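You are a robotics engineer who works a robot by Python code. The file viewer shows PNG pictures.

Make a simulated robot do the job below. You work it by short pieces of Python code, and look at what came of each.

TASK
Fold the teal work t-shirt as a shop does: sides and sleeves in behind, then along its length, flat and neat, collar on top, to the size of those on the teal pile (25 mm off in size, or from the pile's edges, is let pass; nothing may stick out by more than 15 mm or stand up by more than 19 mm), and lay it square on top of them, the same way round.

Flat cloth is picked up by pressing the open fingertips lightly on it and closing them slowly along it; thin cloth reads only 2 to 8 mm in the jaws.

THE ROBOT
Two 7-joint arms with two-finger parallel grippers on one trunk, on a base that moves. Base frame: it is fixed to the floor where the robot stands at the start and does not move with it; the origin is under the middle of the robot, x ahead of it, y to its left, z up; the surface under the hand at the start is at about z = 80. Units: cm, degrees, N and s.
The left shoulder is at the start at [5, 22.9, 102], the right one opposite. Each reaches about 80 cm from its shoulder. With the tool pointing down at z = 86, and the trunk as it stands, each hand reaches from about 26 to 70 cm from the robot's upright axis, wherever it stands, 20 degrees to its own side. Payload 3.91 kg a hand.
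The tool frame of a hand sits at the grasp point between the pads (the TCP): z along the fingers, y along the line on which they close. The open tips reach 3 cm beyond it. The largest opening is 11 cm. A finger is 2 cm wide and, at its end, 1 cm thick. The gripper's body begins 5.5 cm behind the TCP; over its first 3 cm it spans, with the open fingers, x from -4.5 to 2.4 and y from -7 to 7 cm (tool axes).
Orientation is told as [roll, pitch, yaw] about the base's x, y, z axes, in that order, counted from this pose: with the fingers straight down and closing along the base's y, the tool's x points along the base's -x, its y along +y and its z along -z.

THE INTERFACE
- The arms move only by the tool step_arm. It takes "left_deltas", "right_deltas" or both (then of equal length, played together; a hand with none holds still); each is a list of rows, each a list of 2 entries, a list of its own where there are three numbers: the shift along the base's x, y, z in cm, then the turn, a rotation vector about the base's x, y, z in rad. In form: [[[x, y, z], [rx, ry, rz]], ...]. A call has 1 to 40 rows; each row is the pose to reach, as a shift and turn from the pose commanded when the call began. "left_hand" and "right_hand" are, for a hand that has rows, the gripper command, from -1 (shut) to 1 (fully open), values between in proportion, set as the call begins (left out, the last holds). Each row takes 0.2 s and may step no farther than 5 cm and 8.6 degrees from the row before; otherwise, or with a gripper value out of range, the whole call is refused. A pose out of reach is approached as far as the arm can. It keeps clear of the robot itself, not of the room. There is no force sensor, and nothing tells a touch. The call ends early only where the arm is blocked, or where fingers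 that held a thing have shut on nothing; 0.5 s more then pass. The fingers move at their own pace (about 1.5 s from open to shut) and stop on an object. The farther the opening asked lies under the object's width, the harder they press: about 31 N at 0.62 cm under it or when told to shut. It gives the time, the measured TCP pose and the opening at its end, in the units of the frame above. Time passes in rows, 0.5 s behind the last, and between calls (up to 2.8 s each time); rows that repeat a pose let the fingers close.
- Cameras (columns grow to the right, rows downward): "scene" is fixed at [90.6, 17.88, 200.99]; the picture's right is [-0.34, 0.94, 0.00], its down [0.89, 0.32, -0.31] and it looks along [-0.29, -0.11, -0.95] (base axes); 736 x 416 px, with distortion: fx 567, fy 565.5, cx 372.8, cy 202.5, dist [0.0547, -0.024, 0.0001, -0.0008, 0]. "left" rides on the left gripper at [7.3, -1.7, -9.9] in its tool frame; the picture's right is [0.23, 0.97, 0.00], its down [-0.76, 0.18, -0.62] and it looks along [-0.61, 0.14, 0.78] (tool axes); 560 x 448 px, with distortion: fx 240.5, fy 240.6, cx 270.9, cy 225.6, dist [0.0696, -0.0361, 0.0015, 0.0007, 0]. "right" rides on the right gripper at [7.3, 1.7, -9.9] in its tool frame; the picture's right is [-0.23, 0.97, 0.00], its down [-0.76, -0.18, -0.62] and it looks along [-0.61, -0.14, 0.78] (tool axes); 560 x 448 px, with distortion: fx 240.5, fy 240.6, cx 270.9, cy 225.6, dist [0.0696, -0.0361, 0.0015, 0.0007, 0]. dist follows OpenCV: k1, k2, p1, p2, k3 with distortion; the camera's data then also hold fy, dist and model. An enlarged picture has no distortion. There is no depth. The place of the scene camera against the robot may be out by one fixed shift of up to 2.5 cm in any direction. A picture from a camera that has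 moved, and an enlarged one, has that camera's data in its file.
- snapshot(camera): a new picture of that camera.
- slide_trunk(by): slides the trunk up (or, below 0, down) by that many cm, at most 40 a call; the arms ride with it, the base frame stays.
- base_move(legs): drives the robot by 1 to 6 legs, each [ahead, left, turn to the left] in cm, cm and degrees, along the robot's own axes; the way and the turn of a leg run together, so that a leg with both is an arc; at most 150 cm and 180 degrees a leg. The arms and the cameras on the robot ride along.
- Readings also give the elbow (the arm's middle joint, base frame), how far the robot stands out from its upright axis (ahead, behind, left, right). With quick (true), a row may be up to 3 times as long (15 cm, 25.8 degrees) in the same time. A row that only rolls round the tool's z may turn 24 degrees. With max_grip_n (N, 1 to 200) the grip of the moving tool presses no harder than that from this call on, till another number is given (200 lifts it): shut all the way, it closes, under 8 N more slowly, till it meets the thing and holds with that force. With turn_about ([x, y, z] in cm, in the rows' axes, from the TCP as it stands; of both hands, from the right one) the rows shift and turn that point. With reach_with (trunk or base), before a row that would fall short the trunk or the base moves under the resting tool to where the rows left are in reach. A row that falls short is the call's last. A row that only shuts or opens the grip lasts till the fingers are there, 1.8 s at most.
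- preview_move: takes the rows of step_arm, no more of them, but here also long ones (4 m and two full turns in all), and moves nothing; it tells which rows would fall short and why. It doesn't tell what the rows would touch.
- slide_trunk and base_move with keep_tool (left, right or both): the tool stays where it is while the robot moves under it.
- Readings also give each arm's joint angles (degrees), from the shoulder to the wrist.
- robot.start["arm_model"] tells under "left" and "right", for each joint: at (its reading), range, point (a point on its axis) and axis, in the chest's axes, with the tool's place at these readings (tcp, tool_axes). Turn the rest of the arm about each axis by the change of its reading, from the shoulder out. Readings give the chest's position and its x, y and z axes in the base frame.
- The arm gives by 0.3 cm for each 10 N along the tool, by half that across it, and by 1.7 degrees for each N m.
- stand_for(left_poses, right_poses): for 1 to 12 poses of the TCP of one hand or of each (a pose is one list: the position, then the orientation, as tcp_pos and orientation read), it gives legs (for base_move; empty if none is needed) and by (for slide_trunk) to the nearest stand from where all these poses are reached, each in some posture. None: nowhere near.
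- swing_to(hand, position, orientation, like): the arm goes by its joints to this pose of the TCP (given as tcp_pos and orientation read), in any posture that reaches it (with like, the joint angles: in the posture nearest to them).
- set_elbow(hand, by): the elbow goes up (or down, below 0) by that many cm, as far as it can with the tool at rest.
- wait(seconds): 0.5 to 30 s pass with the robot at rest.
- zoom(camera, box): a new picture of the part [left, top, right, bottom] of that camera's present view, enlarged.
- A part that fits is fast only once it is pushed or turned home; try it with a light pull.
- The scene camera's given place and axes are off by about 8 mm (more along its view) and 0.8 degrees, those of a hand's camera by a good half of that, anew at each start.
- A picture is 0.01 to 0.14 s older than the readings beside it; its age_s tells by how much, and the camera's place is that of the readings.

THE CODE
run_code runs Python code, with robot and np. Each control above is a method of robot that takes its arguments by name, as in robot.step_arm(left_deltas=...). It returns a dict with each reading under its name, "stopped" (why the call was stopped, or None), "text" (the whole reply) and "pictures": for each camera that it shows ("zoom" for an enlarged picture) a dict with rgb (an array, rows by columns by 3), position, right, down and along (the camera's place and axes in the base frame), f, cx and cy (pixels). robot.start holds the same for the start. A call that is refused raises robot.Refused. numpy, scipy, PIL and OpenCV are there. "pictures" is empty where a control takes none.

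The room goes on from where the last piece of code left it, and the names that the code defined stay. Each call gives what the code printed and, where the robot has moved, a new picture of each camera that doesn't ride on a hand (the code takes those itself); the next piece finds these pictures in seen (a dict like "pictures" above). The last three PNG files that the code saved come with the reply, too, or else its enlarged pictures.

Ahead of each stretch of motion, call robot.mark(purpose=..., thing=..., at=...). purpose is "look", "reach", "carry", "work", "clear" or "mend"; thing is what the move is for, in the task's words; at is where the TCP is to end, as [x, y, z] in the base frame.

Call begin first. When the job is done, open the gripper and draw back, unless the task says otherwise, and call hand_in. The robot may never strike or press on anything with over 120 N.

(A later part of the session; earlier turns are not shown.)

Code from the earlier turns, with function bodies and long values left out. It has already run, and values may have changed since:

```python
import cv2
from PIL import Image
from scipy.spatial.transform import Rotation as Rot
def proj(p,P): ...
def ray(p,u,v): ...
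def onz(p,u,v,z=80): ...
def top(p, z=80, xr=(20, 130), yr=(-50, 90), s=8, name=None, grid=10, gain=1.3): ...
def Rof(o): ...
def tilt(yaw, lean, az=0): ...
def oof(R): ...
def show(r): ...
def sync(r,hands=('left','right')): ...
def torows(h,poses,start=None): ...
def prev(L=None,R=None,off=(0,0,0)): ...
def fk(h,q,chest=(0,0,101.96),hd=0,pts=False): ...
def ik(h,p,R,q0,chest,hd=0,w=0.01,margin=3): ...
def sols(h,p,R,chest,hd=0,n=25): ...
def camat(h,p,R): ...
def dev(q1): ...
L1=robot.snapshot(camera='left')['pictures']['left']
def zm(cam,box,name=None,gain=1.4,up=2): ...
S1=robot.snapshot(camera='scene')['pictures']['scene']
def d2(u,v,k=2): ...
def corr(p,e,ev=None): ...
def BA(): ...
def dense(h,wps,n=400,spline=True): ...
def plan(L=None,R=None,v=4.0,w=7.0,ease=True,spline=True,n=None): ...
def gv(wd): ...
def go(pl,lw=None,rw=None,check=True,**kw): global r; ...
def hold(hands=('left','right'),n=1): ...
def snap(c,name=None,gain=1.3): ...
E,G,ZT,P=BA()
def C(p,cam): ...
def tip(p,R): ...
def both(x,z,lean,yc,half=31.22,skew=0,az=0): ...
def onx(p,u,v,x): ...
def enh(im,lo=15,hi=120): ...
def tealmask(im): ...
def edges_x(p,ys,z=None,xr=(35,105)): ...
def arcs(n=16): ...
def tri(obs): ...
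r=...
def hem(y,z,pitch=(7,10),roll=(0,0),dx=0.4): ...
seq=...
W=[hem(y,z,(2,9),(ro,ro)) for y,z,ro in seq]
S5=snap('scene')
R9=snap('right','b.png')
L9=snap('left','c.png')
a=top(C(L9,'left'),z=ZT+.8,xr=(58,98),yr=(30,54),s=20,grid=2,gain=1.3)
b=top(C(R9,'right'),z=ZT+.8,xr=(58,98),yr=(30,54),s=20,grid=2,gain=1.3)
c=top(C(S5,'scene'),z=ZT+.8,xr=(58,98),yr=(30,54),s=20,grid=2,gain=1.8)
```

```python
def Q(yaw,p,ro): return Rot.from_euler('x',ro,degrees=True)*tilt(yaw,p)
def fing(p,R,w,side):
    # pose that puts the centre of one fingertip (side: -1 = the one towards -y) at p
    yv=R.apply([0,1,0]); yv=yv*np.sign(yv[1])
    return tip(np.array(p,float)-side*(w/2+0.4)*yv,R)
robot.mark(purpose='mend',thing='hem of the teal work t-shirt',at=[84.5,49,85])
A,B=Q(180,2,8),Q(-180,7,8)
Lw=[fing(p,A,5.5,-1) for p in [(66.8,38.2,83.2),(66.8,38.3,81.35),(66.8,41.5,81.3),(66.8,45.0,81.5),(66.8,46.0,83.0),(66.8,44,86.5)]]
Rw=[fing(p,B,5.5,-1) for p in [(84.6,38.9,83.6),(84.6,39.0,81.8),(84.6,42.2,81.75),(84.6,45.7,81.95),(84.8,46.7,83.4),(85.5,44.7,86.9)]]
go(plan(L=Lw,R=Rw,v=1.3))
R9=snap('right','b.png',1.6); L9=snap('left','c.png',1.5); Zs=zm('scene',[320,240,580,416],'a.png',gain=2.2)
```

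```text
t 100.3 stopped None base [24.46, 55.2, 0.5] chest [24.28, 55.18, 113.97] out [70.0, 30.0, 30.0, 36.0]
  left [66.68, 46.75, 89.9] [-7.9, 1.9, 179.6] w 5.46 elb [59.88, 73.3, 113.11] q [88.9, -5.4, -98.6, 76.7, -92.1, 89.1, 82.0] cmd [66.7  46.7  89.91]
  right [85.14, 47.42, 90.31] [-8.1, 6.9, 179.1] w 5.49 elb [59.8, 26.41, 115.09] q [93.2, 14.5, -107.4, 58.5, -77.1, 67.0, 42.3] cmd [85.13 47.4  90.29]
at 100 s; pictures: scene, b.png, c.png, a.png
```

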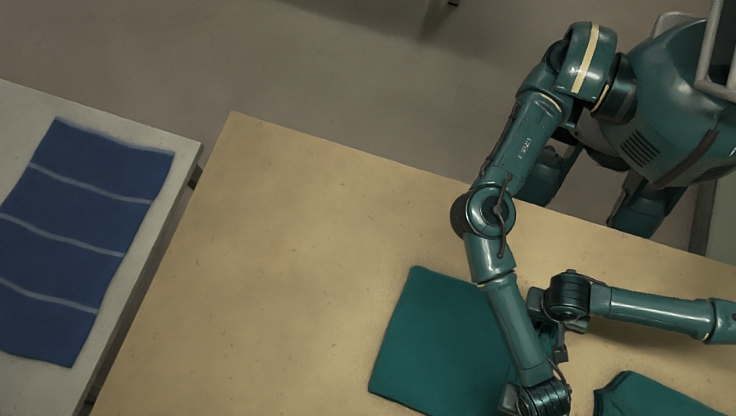

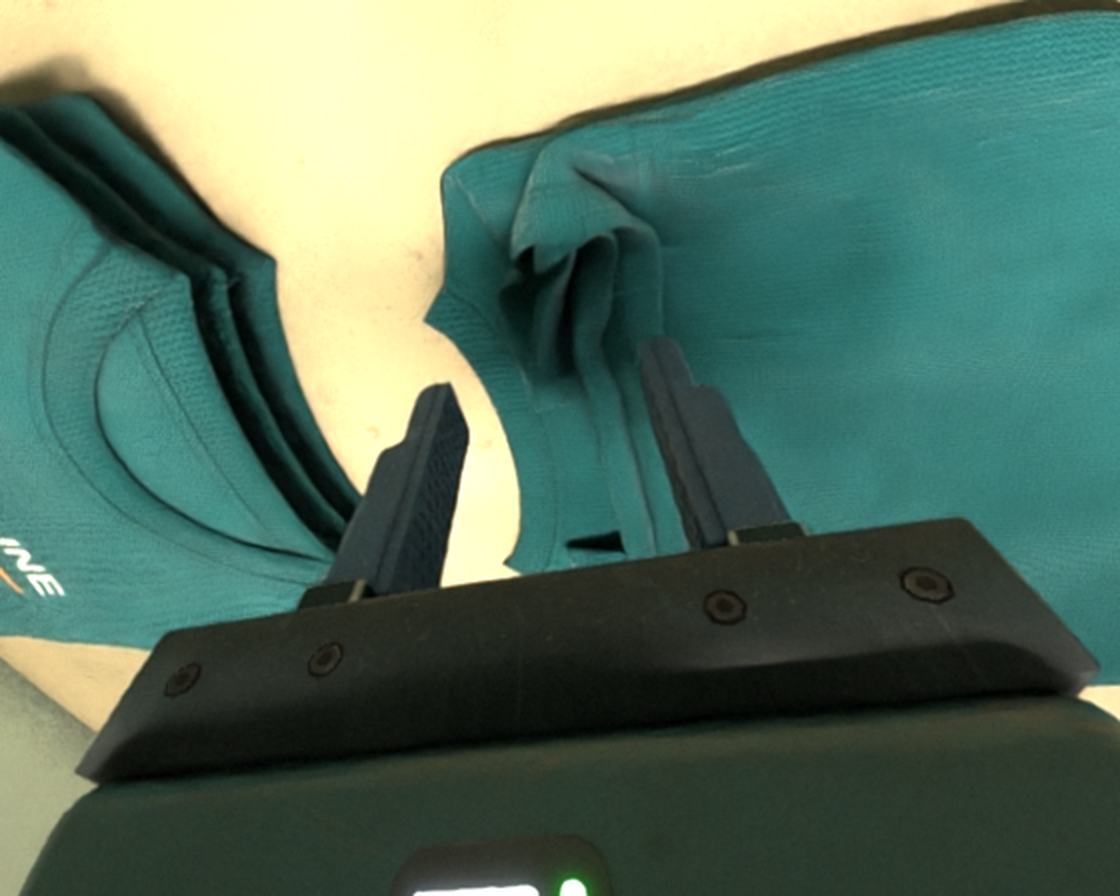

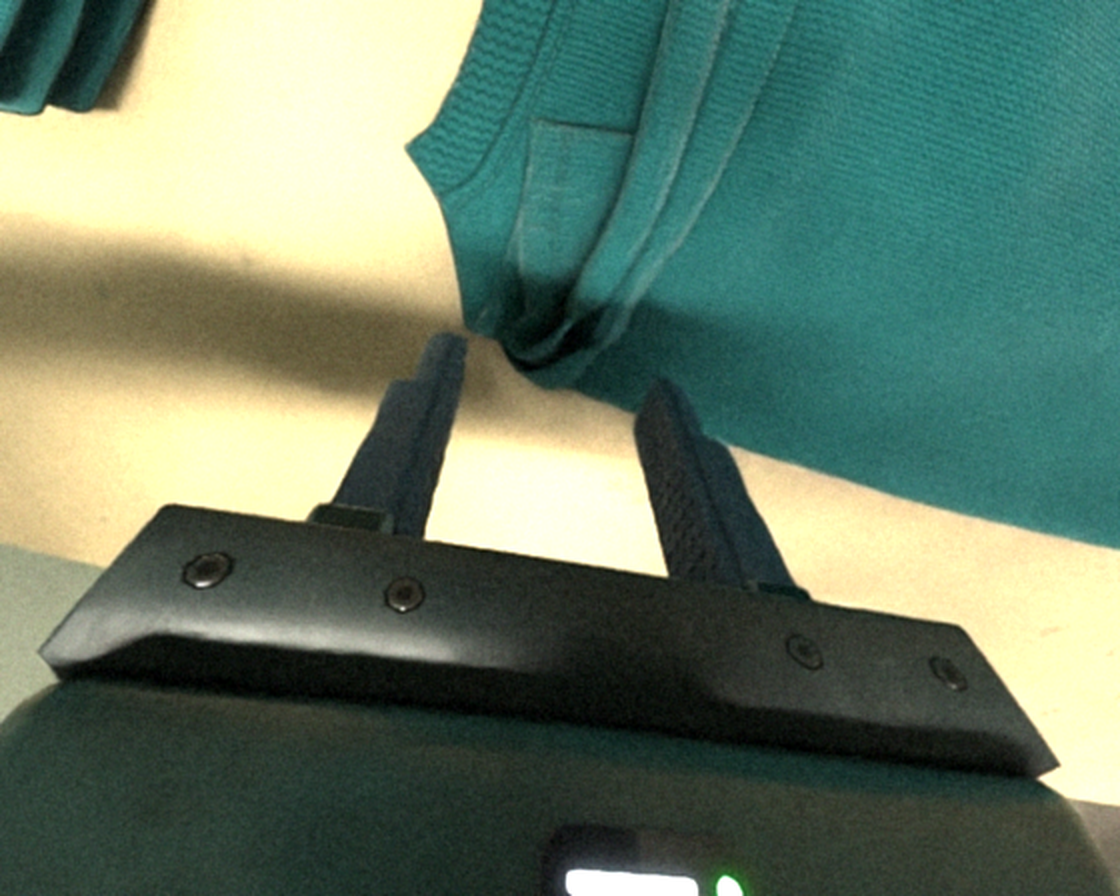

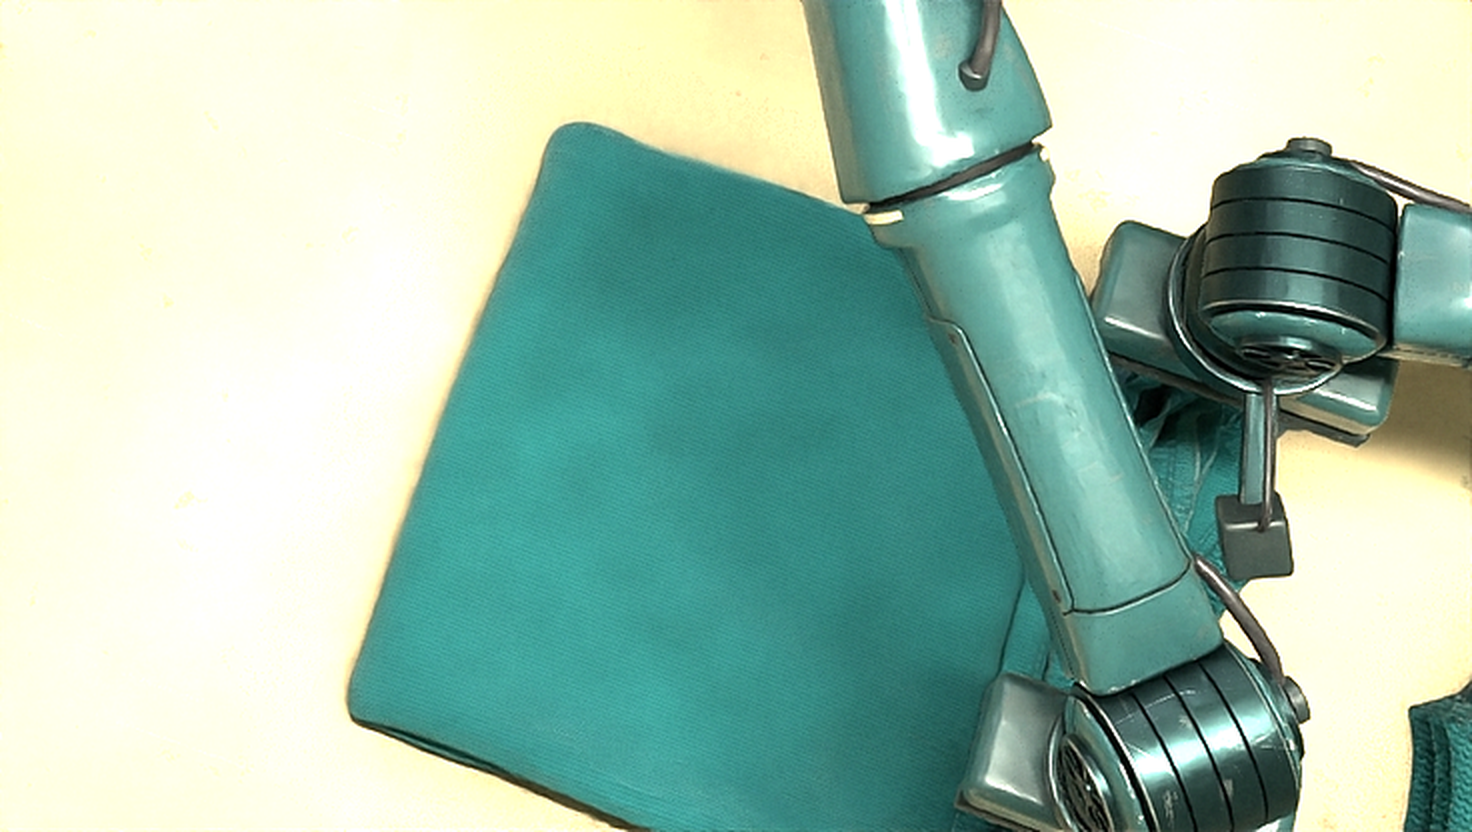

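```python
Zr=zm('right',[200,40,400,280],'b.png',gain=2.0); Zl=zm('left',[190,0,440,200],'c.png',gain=1.7)
a=top(C(L9,'left'),z=ZT+1.8,xr=(58,98),yr=(34,58),s=20,grid=2,gain=1.5)
b=top(C(R9,'right'),z=ZT+1.8,xr=(58,98),yr=(34,58),s=20,grid=2,gain=1.7)
c=top(C(Zs,'scene'),z=ZT+1.8,xr=(58,98),yr=(14,50),s=20,grid=2,gain=1.8)
Image.fromarray(np.hstack([a,b,c])).save('a.png')
```

```text
at 100 s; pictures: b.png, c.png, a.png
```

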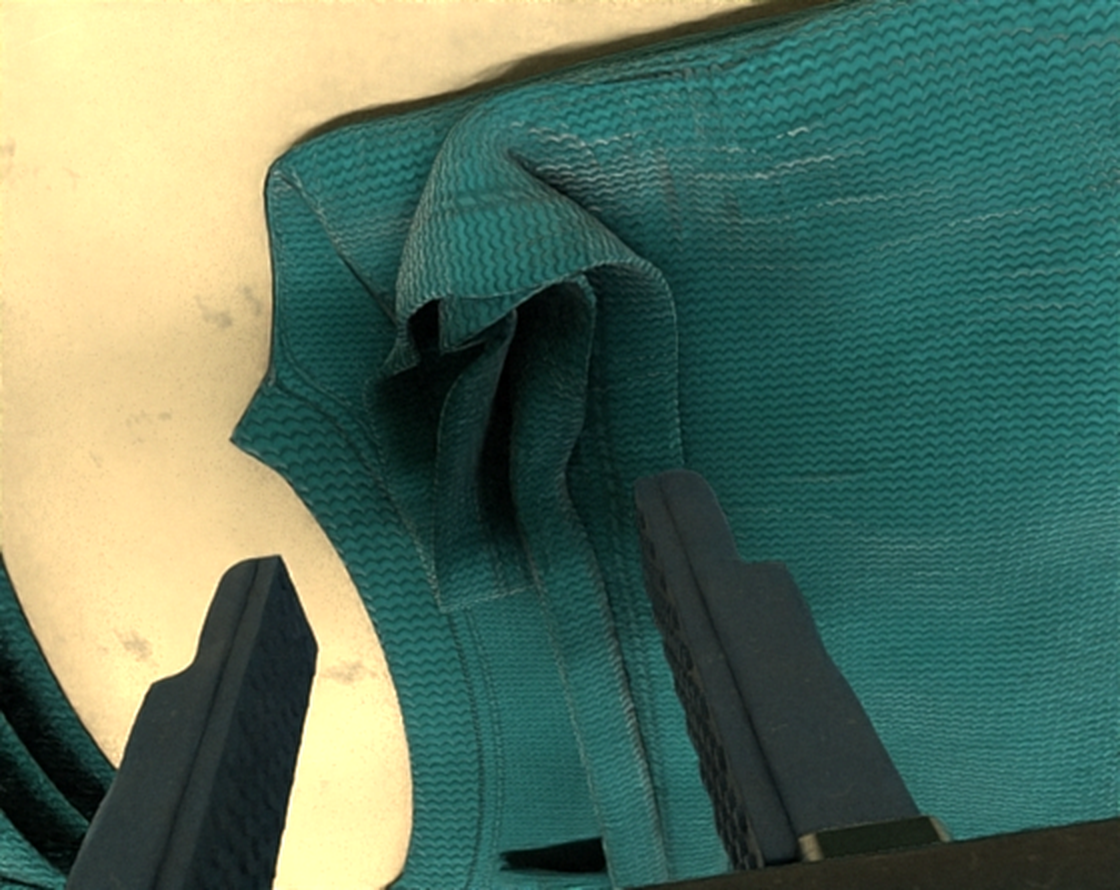

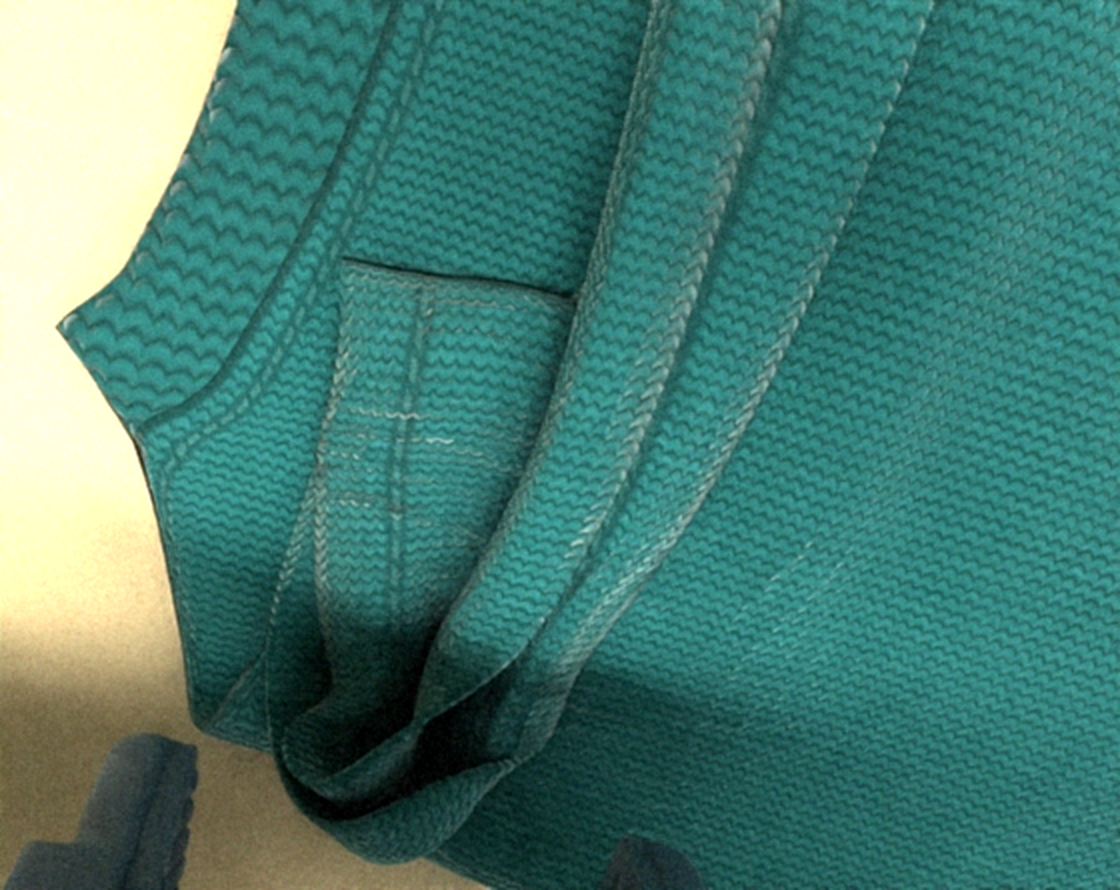

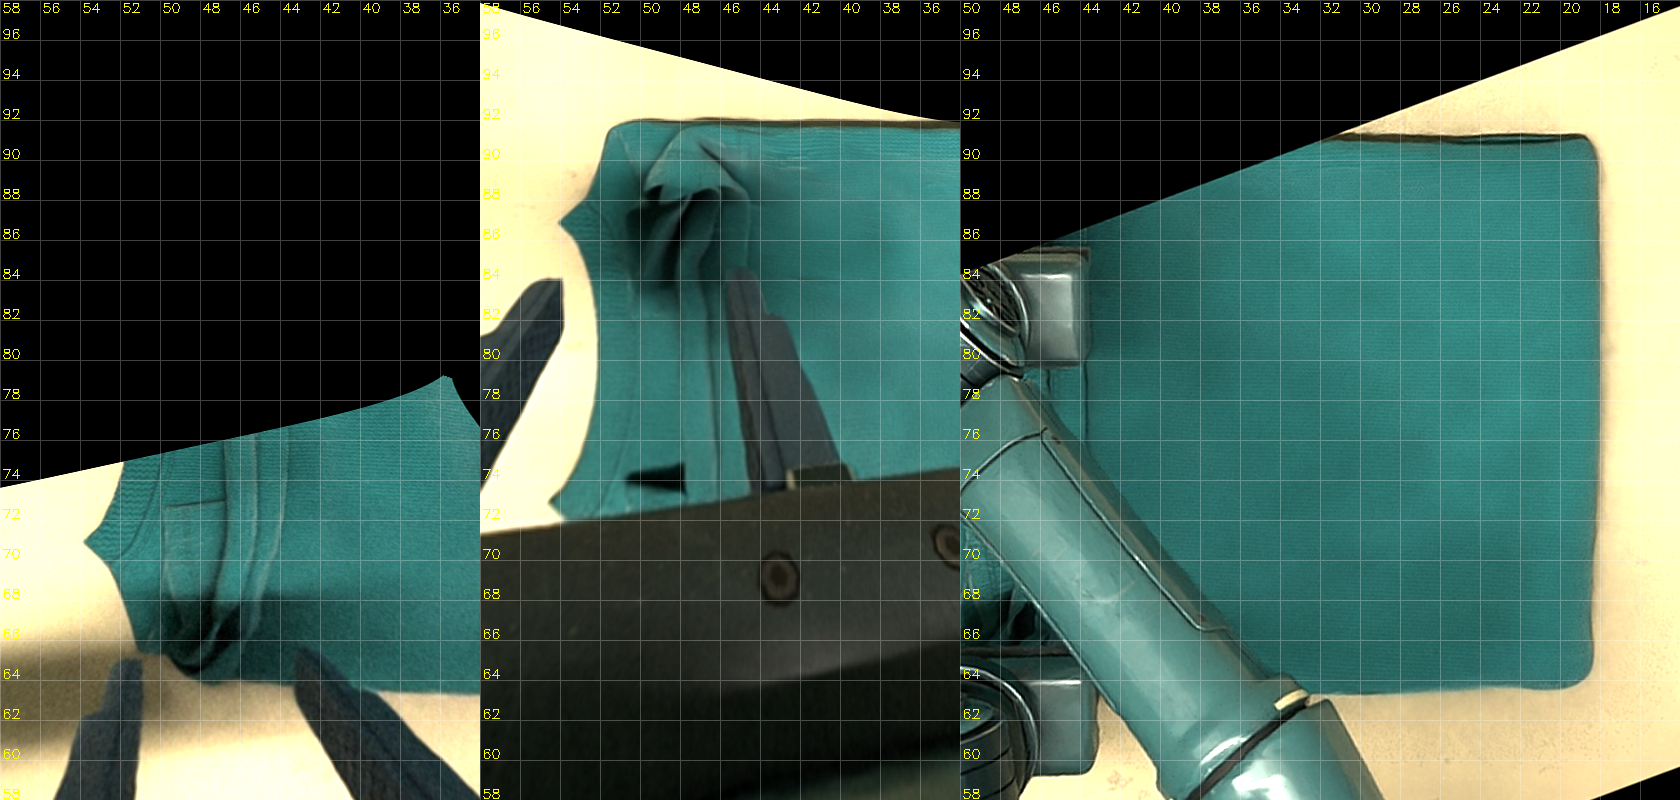

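```python
AL,AR=np.array([66.4,41.0,80.85]),np.array([88.8,40.5,81.3])
def anch(pl_,pr_,w,dh=0.55):
    ro=np.degrees(np.arcsin(dh/(w+0.8)))
    return fing(pl_,Q(180,2,ro),w,-1),fing(pr_,Q(-180,10,ro),w,-1)
W=[anch(AL+[0,0,2.5],AR+[0,0,2.5],2),anch(AL,AR,2)]
go(plan(L=[w[0] for w in W],R=[w[1] for w in W],v=1.5),lw=2,rw=2)
R9=snap('right','b.png',1.6); L9=snap('left','c.png',1.5)
```

```text
t 102.5 stopped None base [24.46, 55.2, 0.5] chest [24.26, 55.19, 114.0] out [72.0, 30.0, 30.0, 38.0]
  left [66.28, 41.81, 84.12] [-11.4, 1.7, 179.6] w 1.96 elb [57.62, 66.19, 109.7] q [82.3, -19.1, -103.7, 57.9, -94.4, 87.4, 78.1] cmd [66.3  41.78 84.06]
  right [88.29, 41.31, 84.66] [-11.3, 9.8, 178.2] w 1.96 elb [59.28, 24.48, 111.0] q [85.3, 18.2, -105.7, 49.6, -77.1, 59.8, 29.8] cmd [88.28 41.29 84.47]
at 103 s; pictures: scene, b.png, c.png
```

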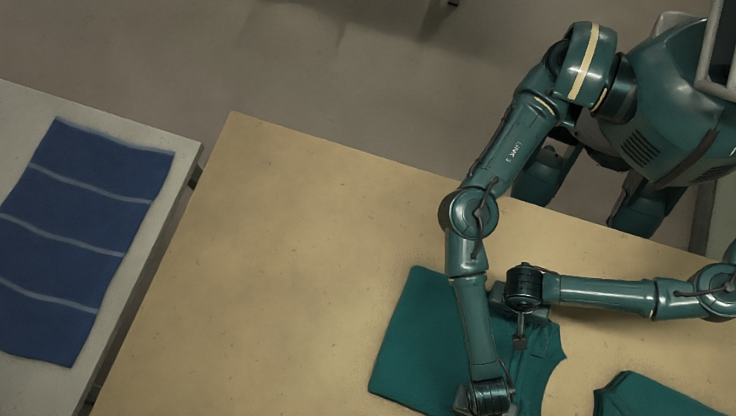

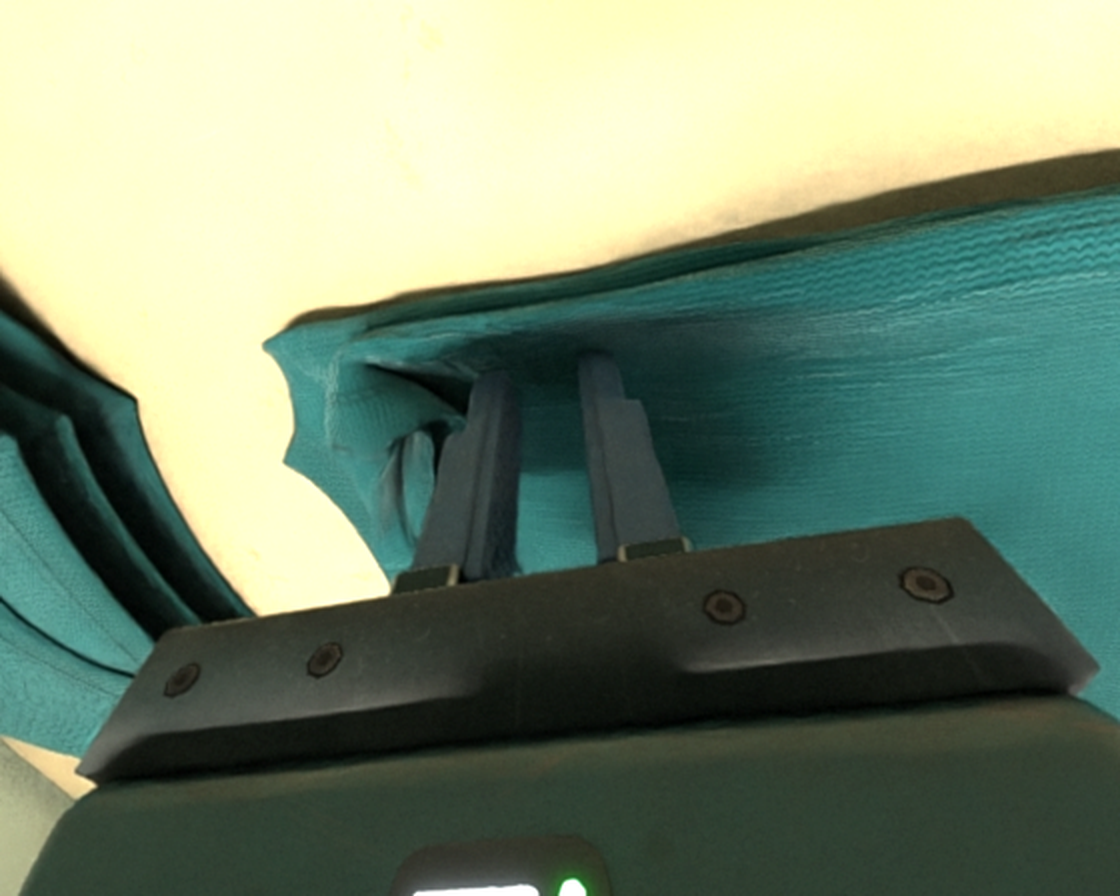

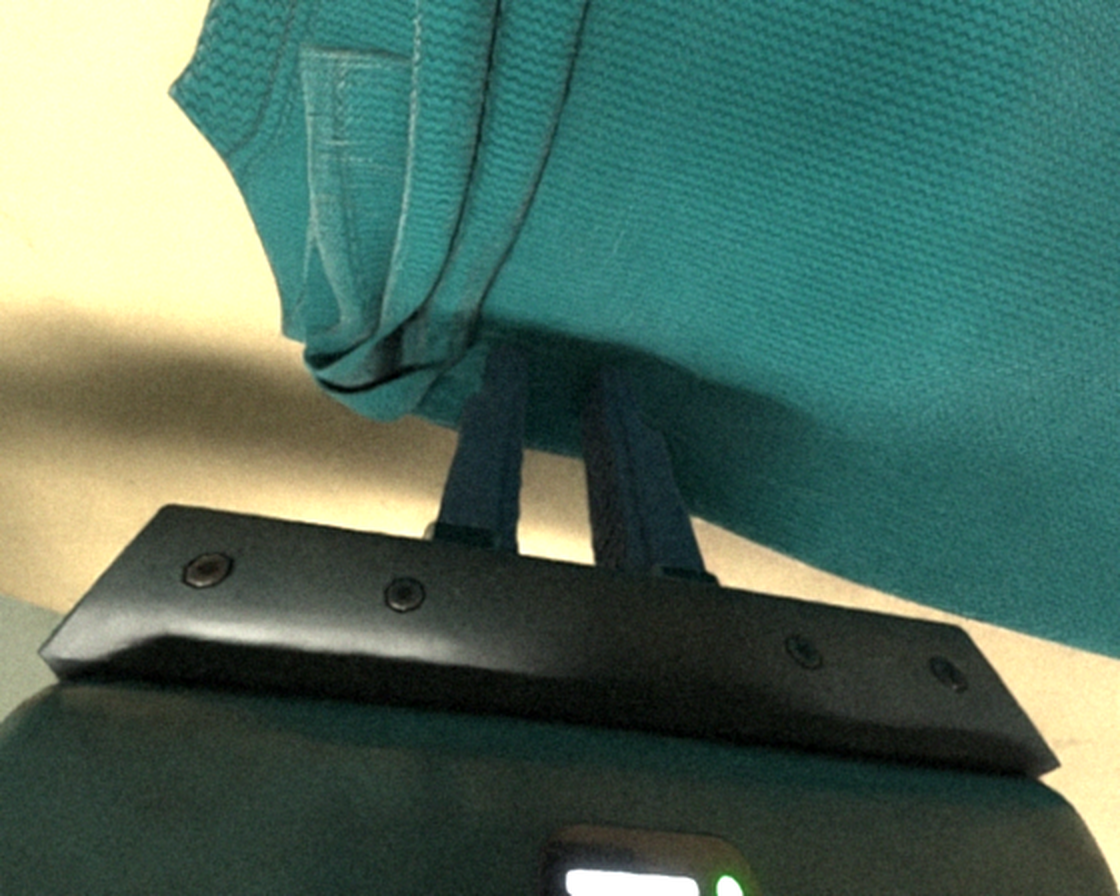

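```python
AL[2]=80.68
ws=[min(11,2+7.3*(0.2*k-0.07)) for k in range(1,8)]
W=[anch(AL,AR,w,0.52) for w in ws]
go({'left':[w[0] for w in W],'right':[w[1] for w in W]},lw=11,rw=11)
R9=snap('right','b.png',1.6); L9=snap('left','c.png',1.5); Zs=zm('scene',[360,250,600,416],'a.png',gain=2.2)
```

```text
t 104.3 stopped None base [24.46, 55.2, 0.5] chest [24.28, 55.2, 113.98] out [72.0, 30.0, 30.0, 32.0]
  left [66.3, 46.65, 84.06] [-2.1, 2.0, 179.7] w 10.99 elb [59.9, 74.7, 109.83] q [83.1, -2.8, -102.0, 78.5, -96.9, 79.0, 82.7] cmd [66.3  46.76 83.94]
  right [88.23, 46.22, 84.6] [-2.3, 10.1, 179.7] w 10.99 elb [60.2, 30.29, 111.4] q [86.5, 7.2, -109.9, 43.6, -81.7, 64.0, 37.0] cmd [88.28 46.26 84.51]
at 104 s; pictures: scene, b.png, c.png, a.png
```

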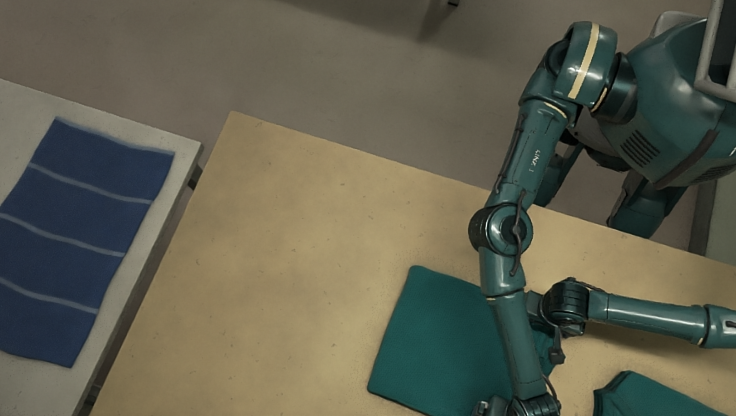

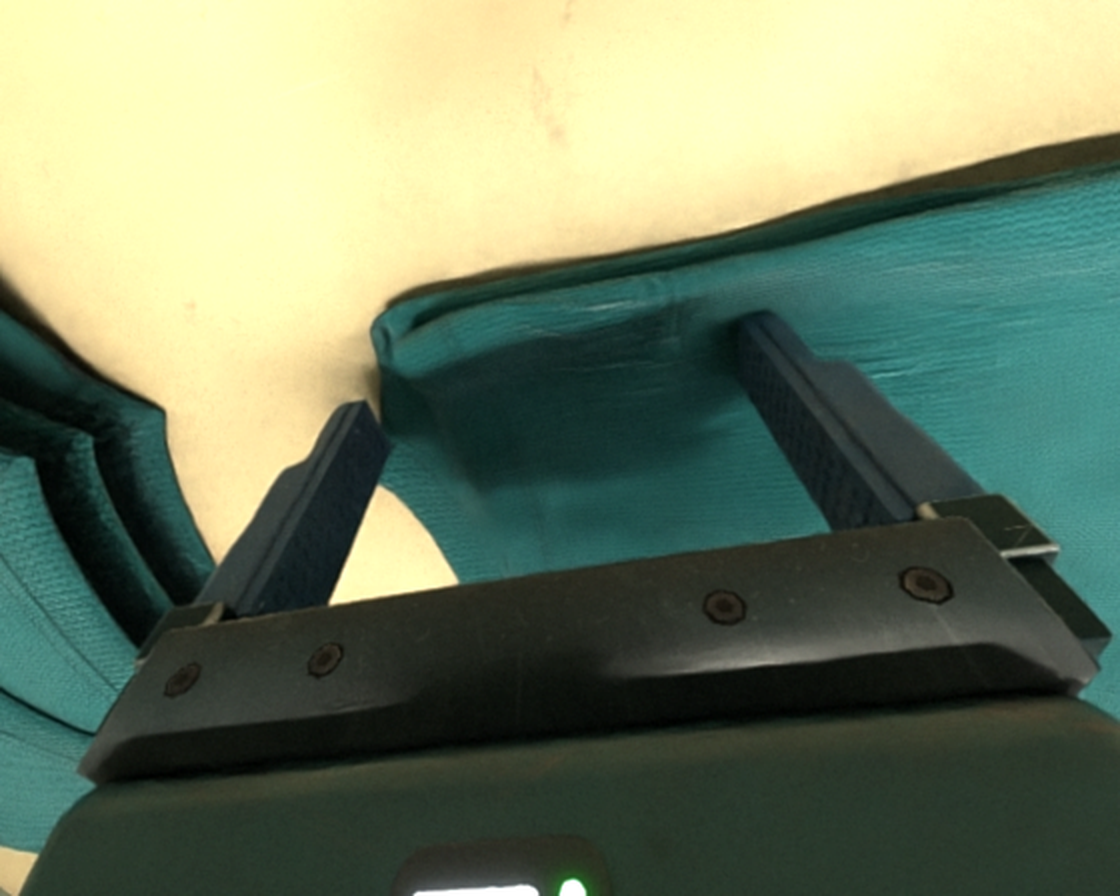

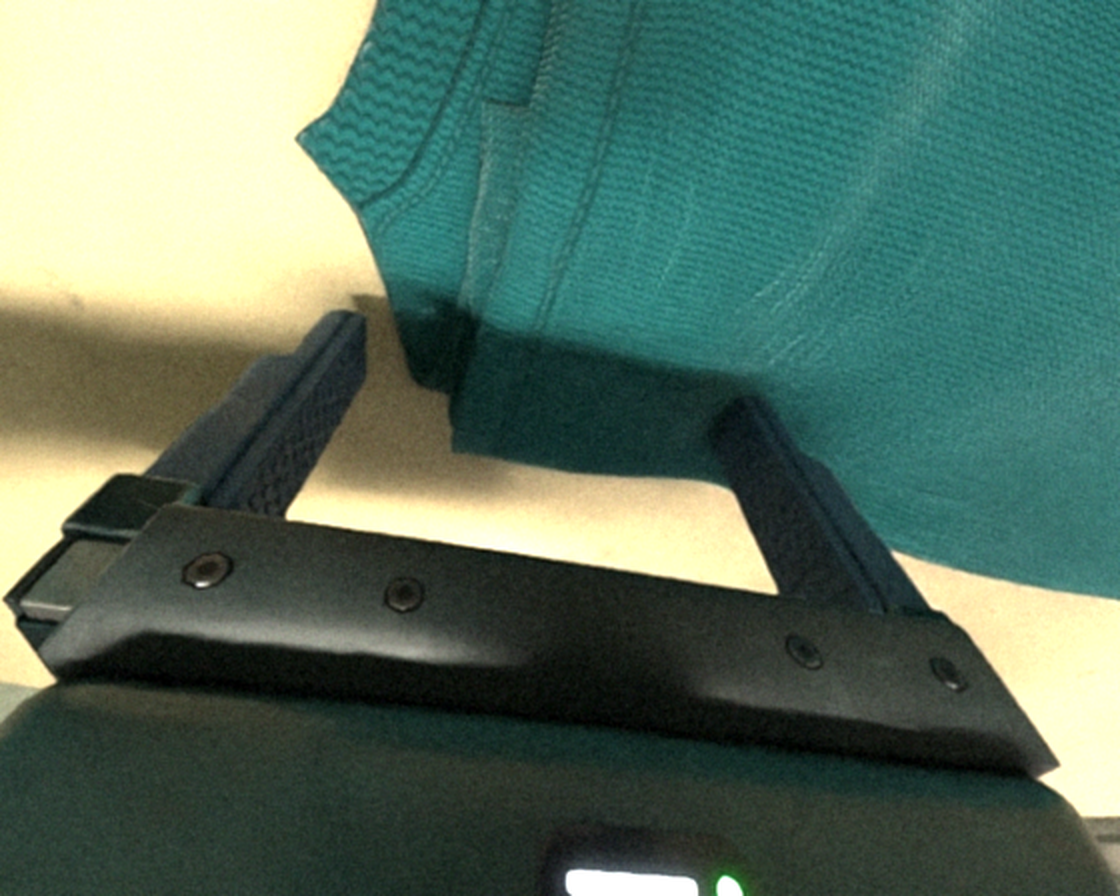

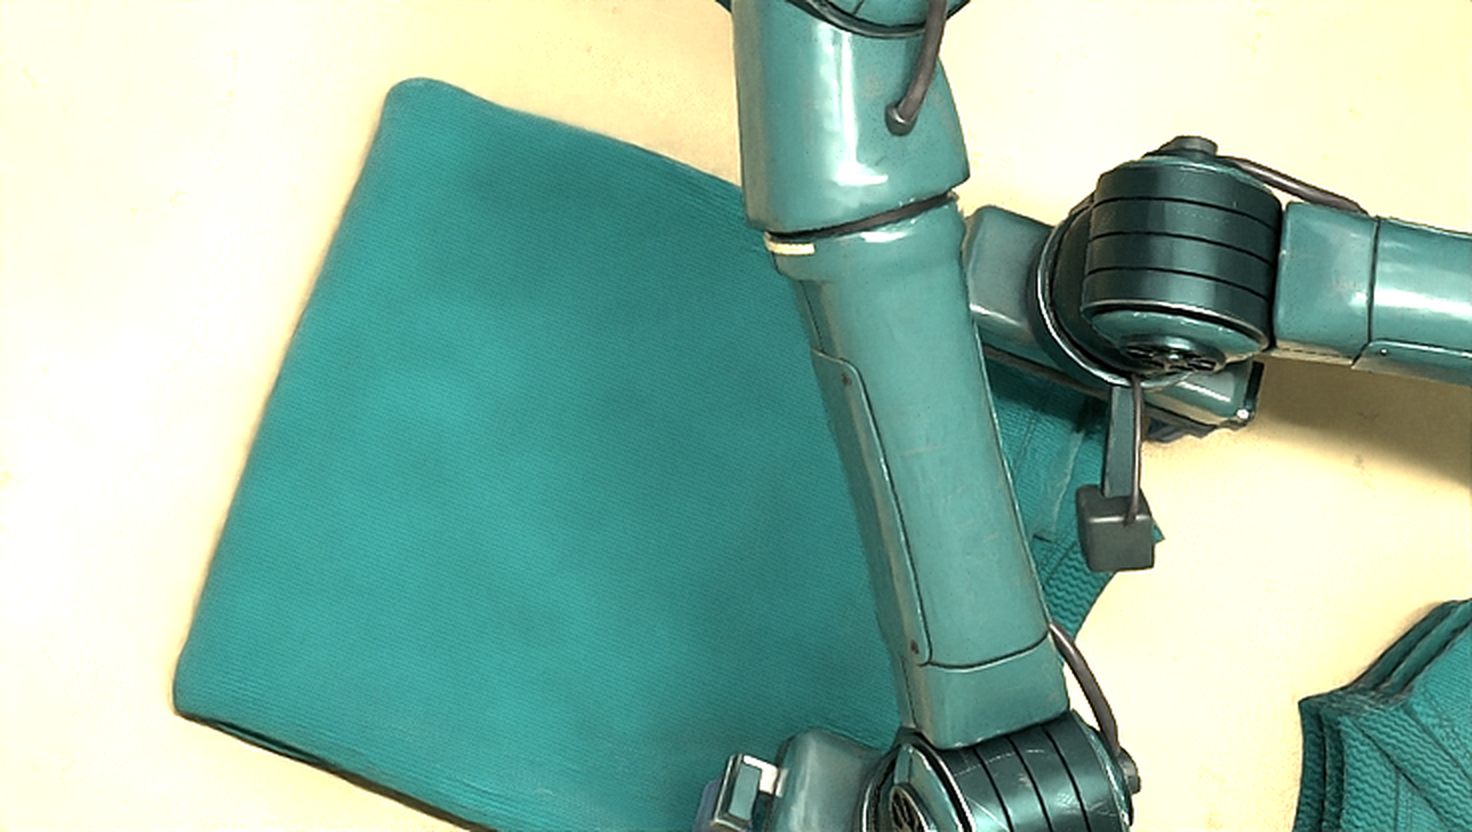

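```python
zm('scene',[480,0,736,260],'a.png',gain=2.4)
c=corr(L1,E['left'],G['L1'])
print('table left edge',[onz(c,*d2(u,v),ZT).round(1) for u,v in[(962,450),(840,450),(690,449),(480,448)]])
print('table front edge',[onz(c,*d2(u,v),ZT).round(1) for u,v in[(1040,20),(1005,230),(963,448)]])
print('baseboard',[onz(c,*d2(u,v),0).round(1) for u,v in[(1040,55),(1119,42)]])
def pose(p,R): t=tip(p,R); return list(t[0].round(2))+list(oof(R).round(1))
for nm,Lp,Rp in [('A',pose([75.5,95,86.5],Q(180,20,0)),pose([96.3,93,86.5],Q(-180,22,12))),('A2',pose([75.5,95,86.5],Q(180,15,0)),pose([96.3,93,86.5],Q(-180,32,25))),('B',pose([96.3,93,86.5],Q(180,30,0)),pose([75.5,95,86.5],Q(-180,30,20)))]:
    try: print(nm,robot.stand_for(left_poses=[[float(v) for v in Lp]],right_poses=[[float(v) for v in Rp]])['text'])
    except Exception as e: print(nm,e)
```

```text
table left edge [array([ 38.5, 108.5,  80.3]), array([ 50. , 109. ,  80.3]), array([ 68.8, 109.5,  80.3]), array([111.3, 110.7,  80.3])]
table front edge [array([39.9, 65.1, 80.3]), array([39.7, 78.8, 80.3]), array([ 38.4, 108.1,  80.3])]
baseboard [array([ 23.4, 109.7,   0. ]), array([ 11.5, 109.6,  -0. ])]
A legs: None
by: None
A2 legs: [[0.0, 22.5, 0.0], [0.0, 0.0, 15.0]]
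by: -10.0
B legs: [[0.0, 22.5, 0.0]]
by: -20.0
at 104 s; pictures: scene, a.png
```

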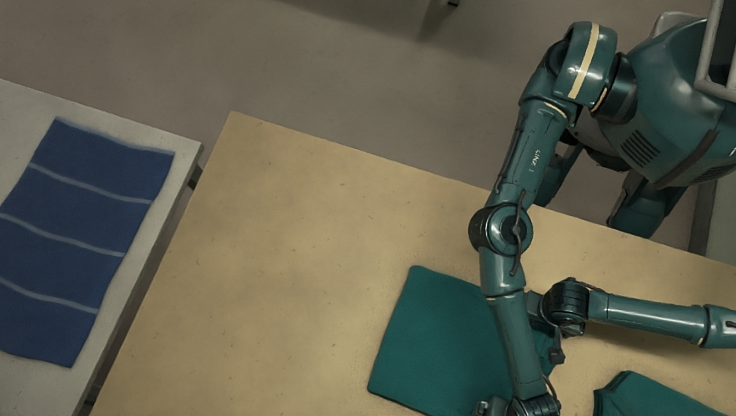

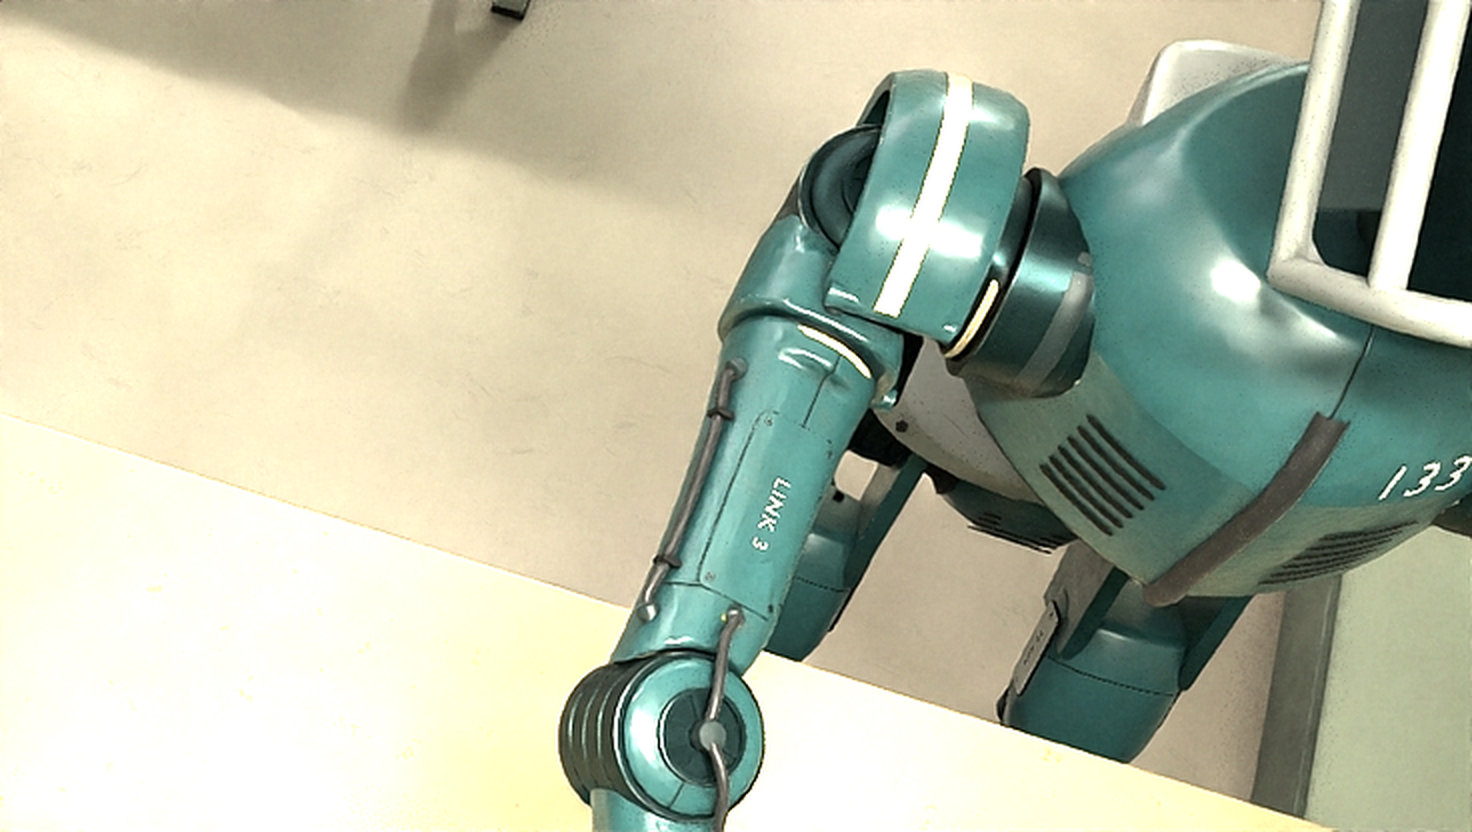

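```python
Zb=C(zm('scene',[480,0,736,260]),'scene')
def ony(p,u,v,y):
    d=ray(p,u,v); return p['position']+d*(y-p['position'][1])/d[1]
print('chest tip',ony(Zb,*d2(1165,600),55.2).round(1),'pelvis front',ony(Zb,*d2(1010,545),55.2).round(1))
for z in (60,66,72,78): print(z,'hip motor',onz(Zb,*d2(870,450),z).round(1),'bracket',onz(Zb,*d2(915,465),z).round(1),'thigh top',onz(Zb,*d2(830,530),z).round(1),'waist',onz(Zb,*d2(890,415),z+12).round(1))
qL=np.array(r['left_joint angles']); qR=np.array(r['right_joint angles'])
def best(h,p,yaw,base,hd,zc=114,q0=None,dmax=58.3):
    ch=np.array([base[0],base[1],zc]); sh=ch+Rot.from_euler('z',hd,degrees=True).apply([5,22.9 if h=='left' else -22.9,0])
    az=np.degrees(np.arctan2(p[1]-sh[1],p[0]-sh[0]))
    for ln in range(0,80):
        R=tilt(yaw,ln,az); w=np.array(p)-22*R.apply([0,0,-1])
        if np.linalg.norm(w-sh)<=dmax: return ln,round(az),sh.round(1)
for b,hd in [((22,70),25),((21,71),30),((20,72),35),((19,72),40)]:
    print(b,hd)
    for nm,pf,pn in [('top',(93.3,57,118),(73,59,118)),('mid',(94.6,76,101),(74.3,78,101)),('end',(95.8,92.5,86.3),(75.5,94.4,86.3))]:
        print('   ',nm,best('right',pf,-185,b,hd),best('left',pn,175,b,hd))
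```

```text
chest tip [ 40.3  55.2 105.5] pelvis front [24.  55.2 74.5]
60 hip motor [12.1 46.2 60. ] bracket [12.1 50.1 60. ] thigh top [20.4 44.9 60. ] waist [15.3 44.6 72. ]
66 hip motor [15.4 45.1 66. ] bracket [15.4 48.8 66. ] thigh top [23.4 43.8 66. ] waist [18.8 43.4 78. ]
72 hip motor [18.7 43.9 72. ] bracket [18.7 47.5 72. ] thigh top [26.3 42.7 72. ] waist [22.2 42.2 84. ]
78 hip motor [22.  42.7 78. ] bracket [22.1 46.1 78. ] thigh top [29.3 41.6 78. ] waist [25.7 41.  90. ]
(22, 70) 25
    top (13, 6, array([ 36.2,  51.4, 114. ])) (33, -31, array([ 16.9,  92.9, 114. ]))
    mid (15, 23, array([ 36.2,  51.4, 114. ])) (5, -15, array([ 16.9,  92.9, 114. ]))
    end (45, 35, array([ 36.2,  51.4, 114. ])) (2, 1, array([ 16.9,  92.9, 114. ]))
(21, 71) 30
    top (12, 3, array([ 36.8,  53.7, 114. ])) (40, -30, array([ 13.9,  93.3, 114. ]))
    mid (12, 21, array([ 36.8,  53.7, 114. ])) (13, -14, array([ 13.9,  93.3, 114. ]))
    end (37, 33, array([ 36.8,  53.7, 114. ])) (10, 1, array([ 13.9,  93.3, 114. ]))
(20, 72) 35
    top (10, 1, array([ 37.2,  56.1, 114. ])) (47, -29, array([ 11. ,  93.6, 114. ]))
    mid (9, 19, array([ 37.2,  56.1, 114. ])) (20, -14, array([ 11. ,  93.6, 114. ]))
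    end (31, 32, array([ 37.2,  56.1, 114. ])) (18, 1, array([ 11. ,  93.6, 114. ]))
(19, 72) 40
    top (9, -1, array([ 37.6,  57.7, 114. ])) (53, -27, array([  8.1,  92.8, 114. ]))
    mid (7, 18, array([ 37.6,  57.7, 114. ])) (27, -13, array([  8.1,  92.8, 114. ]))
    end (28, 31, array([ 37.6,  57.7, 114. ])) (27, 1, array([  8.1,  92.8, 114. ]))
at 104 s; pictures: 222_zoom.png
```

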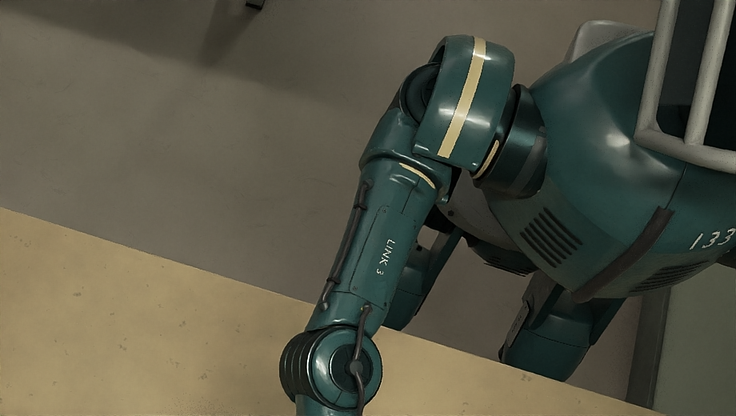

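```python
def crop(p,box,k=4,g=2.6): return np.array(Image.fromarray(np.clip(p['rgb']*g,0,255).astype(np.uint8)).crop(box).resize(((box[2]-box[0])*k,(box[3]-box[1])*k),Image.LANCZOS))
Snow=snap('scene')
ims=[]
for S_,b,box in[(S1,(7.07,18.24),(400,0,580,200)),(Snow,(24.28,55.2),(540,50,720,250))]:
    im=crop(S_,box); c=C(S_,'scene')
    for z,col in[(75,(255,0,0)),(80,(255,255,0)),(88,(0,255,255))]:
        for xr_ in (0,5,10):
            uv=(proj(c,np.array([[b[0]+xr_,b[1]+yy,z] for yy in(-18,0,18)]))-box[:2])*4
            if z!=88: cv2.polylines(im,[uv.astype(np.int32)],False,col,1); cv2.putText(im,f'{xr_}/{z}',tuple(uv[0].astype(int)),0,.45,col,1)
    ims.append(im)
Image.fromarray(np.hstack(ims)).save('a.png')
```

```text
at 104 s; pictures: a.png
```

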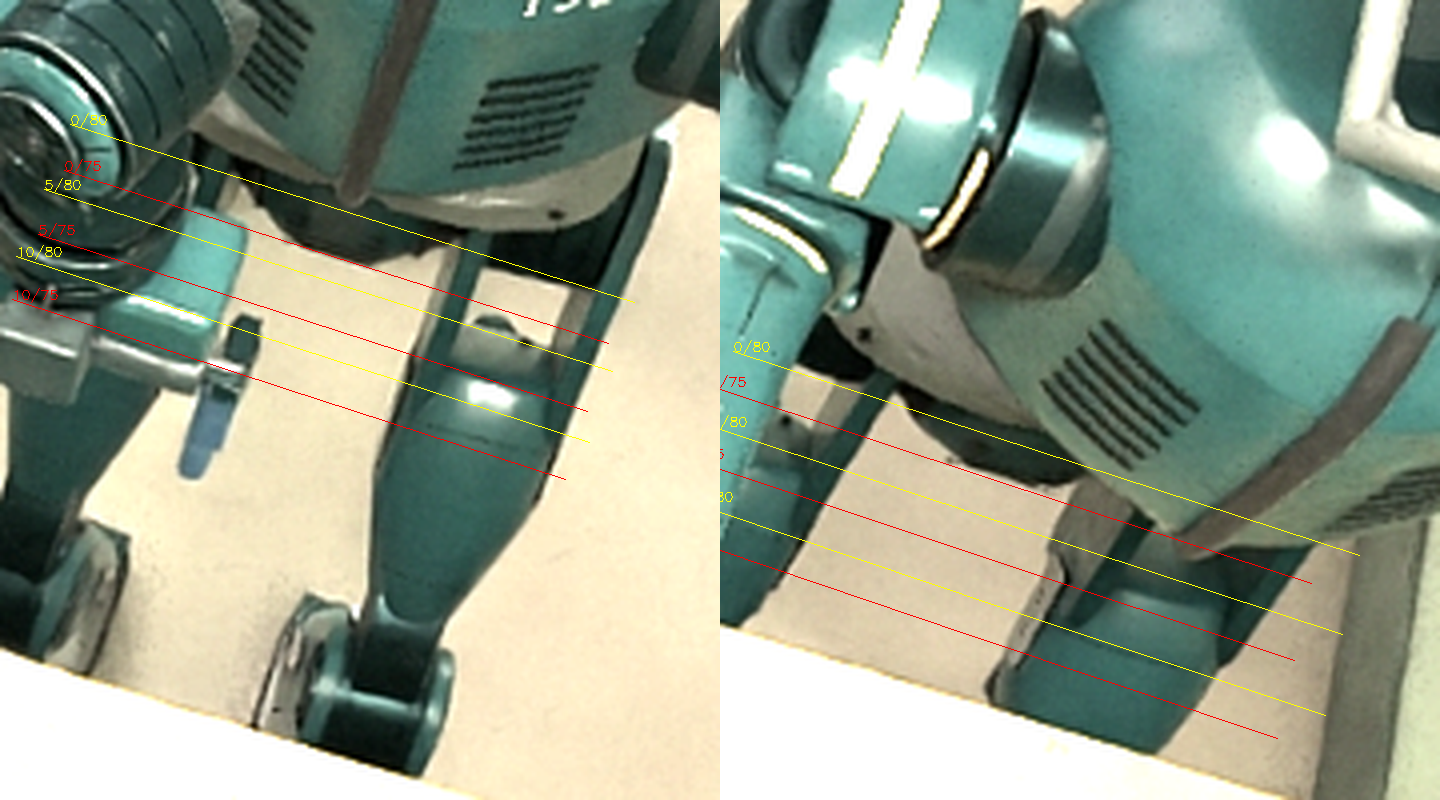

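```python
robot.mark(purpose='reach',thing='teal work t-shirt',at=[88,20,84.5])
go(plan(L=[tip([66.4,47.2,85],Q(180,2,3)),tip([65.3,48.5,89],Q(180,2,6))],R=[tip([88.8,46.7,85.4],Q(-180,10,3)),tip([86.8,48.5,89.4],Q(-180,7,6))],v=2.5),lw=3.9,rw=3.9)
R10=snap('right'); L10=snap('left')
r=robot.base_move(legs=[[1.4,-28.5,-0.5]]); sync(r); show(r)
Zs=zm('scene',[350,250,600,416],'b.png',gain=2.2); R11=snap('right'); L11=snap('left')
a=np.maximum(top(C(L10,'left'),z=ZT+.9,xr=(58,98),yr=(36,58),s=20,grid=2,gain=1.3),0)
b=top(C(R10,'right'),z=ZT+.9,xr=(58,98),yr=(36,58),s=20,grid=2,gain=1.5)
c=top(C(Zs,'scene'),z=ZT+.9,xr=(58,98),yr=(14,58),s=20,grid=2,gain=1.8)
Image.fromarray(np.hstack([a,b,c])).save('a.png')
a=top(C(L11,'left'),z=ZT+1.2,xr=(58,98),yr=(8,36),s=20,grid=2,gain=1.3)
b=top(C(R11,'right'),z=ZT+1.2,xr=(58,98),yr=(8,36),s=20,grid=2,gain=1.5)
Image.fromarray(np.hstack([a,b])).save('c.png')
```

```text
t 105.8 stopped None base [24.46, 55.2, 0.5] chest [24.31, 55.19, 113.98] out [71.0, 30.0, 30.0, 34.0]
  left [65.2, 48.22, 92.04] [-6.1, 1.8, 179.8] w 3.88 elb [60.18, 75.68, 114.49] q [91.4, -0.8, -97.1, 85.0, -90.3, 89.0, 85.6] cmd [65.2  48.19 91.98]
  right [86.5, 48.18, 92.38] [-6.1, 7.0, 179.3] w 3.92 elb [60.11, 28.61, 115.58] q [94.0, 10.4, -105.8, 51.9, -77.4, 71.4, 40.2] cmd [86.43 48.19 92.36]
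t 109.0 stopped None base [25.57, 26.64, -0.1] chest [25.69, 26.79, 113.97] out [71.0, 30.0, 30.0, 34.0]
  left [66.53, 19.56, 91.99] [-6.1, 1.9, 179.5] w 3.88 elb [61.71, 47.1, 114.4] q [91.3, -0.8, -97.1, 84.9, -90.4, 89.0, 85.5] cmd [66.53 19.56 91.99]
  right [87.79, 19.44, 92.4] [-6.1, 7.0, 179.0] w 3.92 elb [61.4, 0.0, 115.6] q [93.9, 10.4, -105.8, 51.8, -77.4, 71.5, 40.2] cmd [87.79 19.44 92.4 ]
at 109 s; pictures: scene, b.png, a.png, c.png
```

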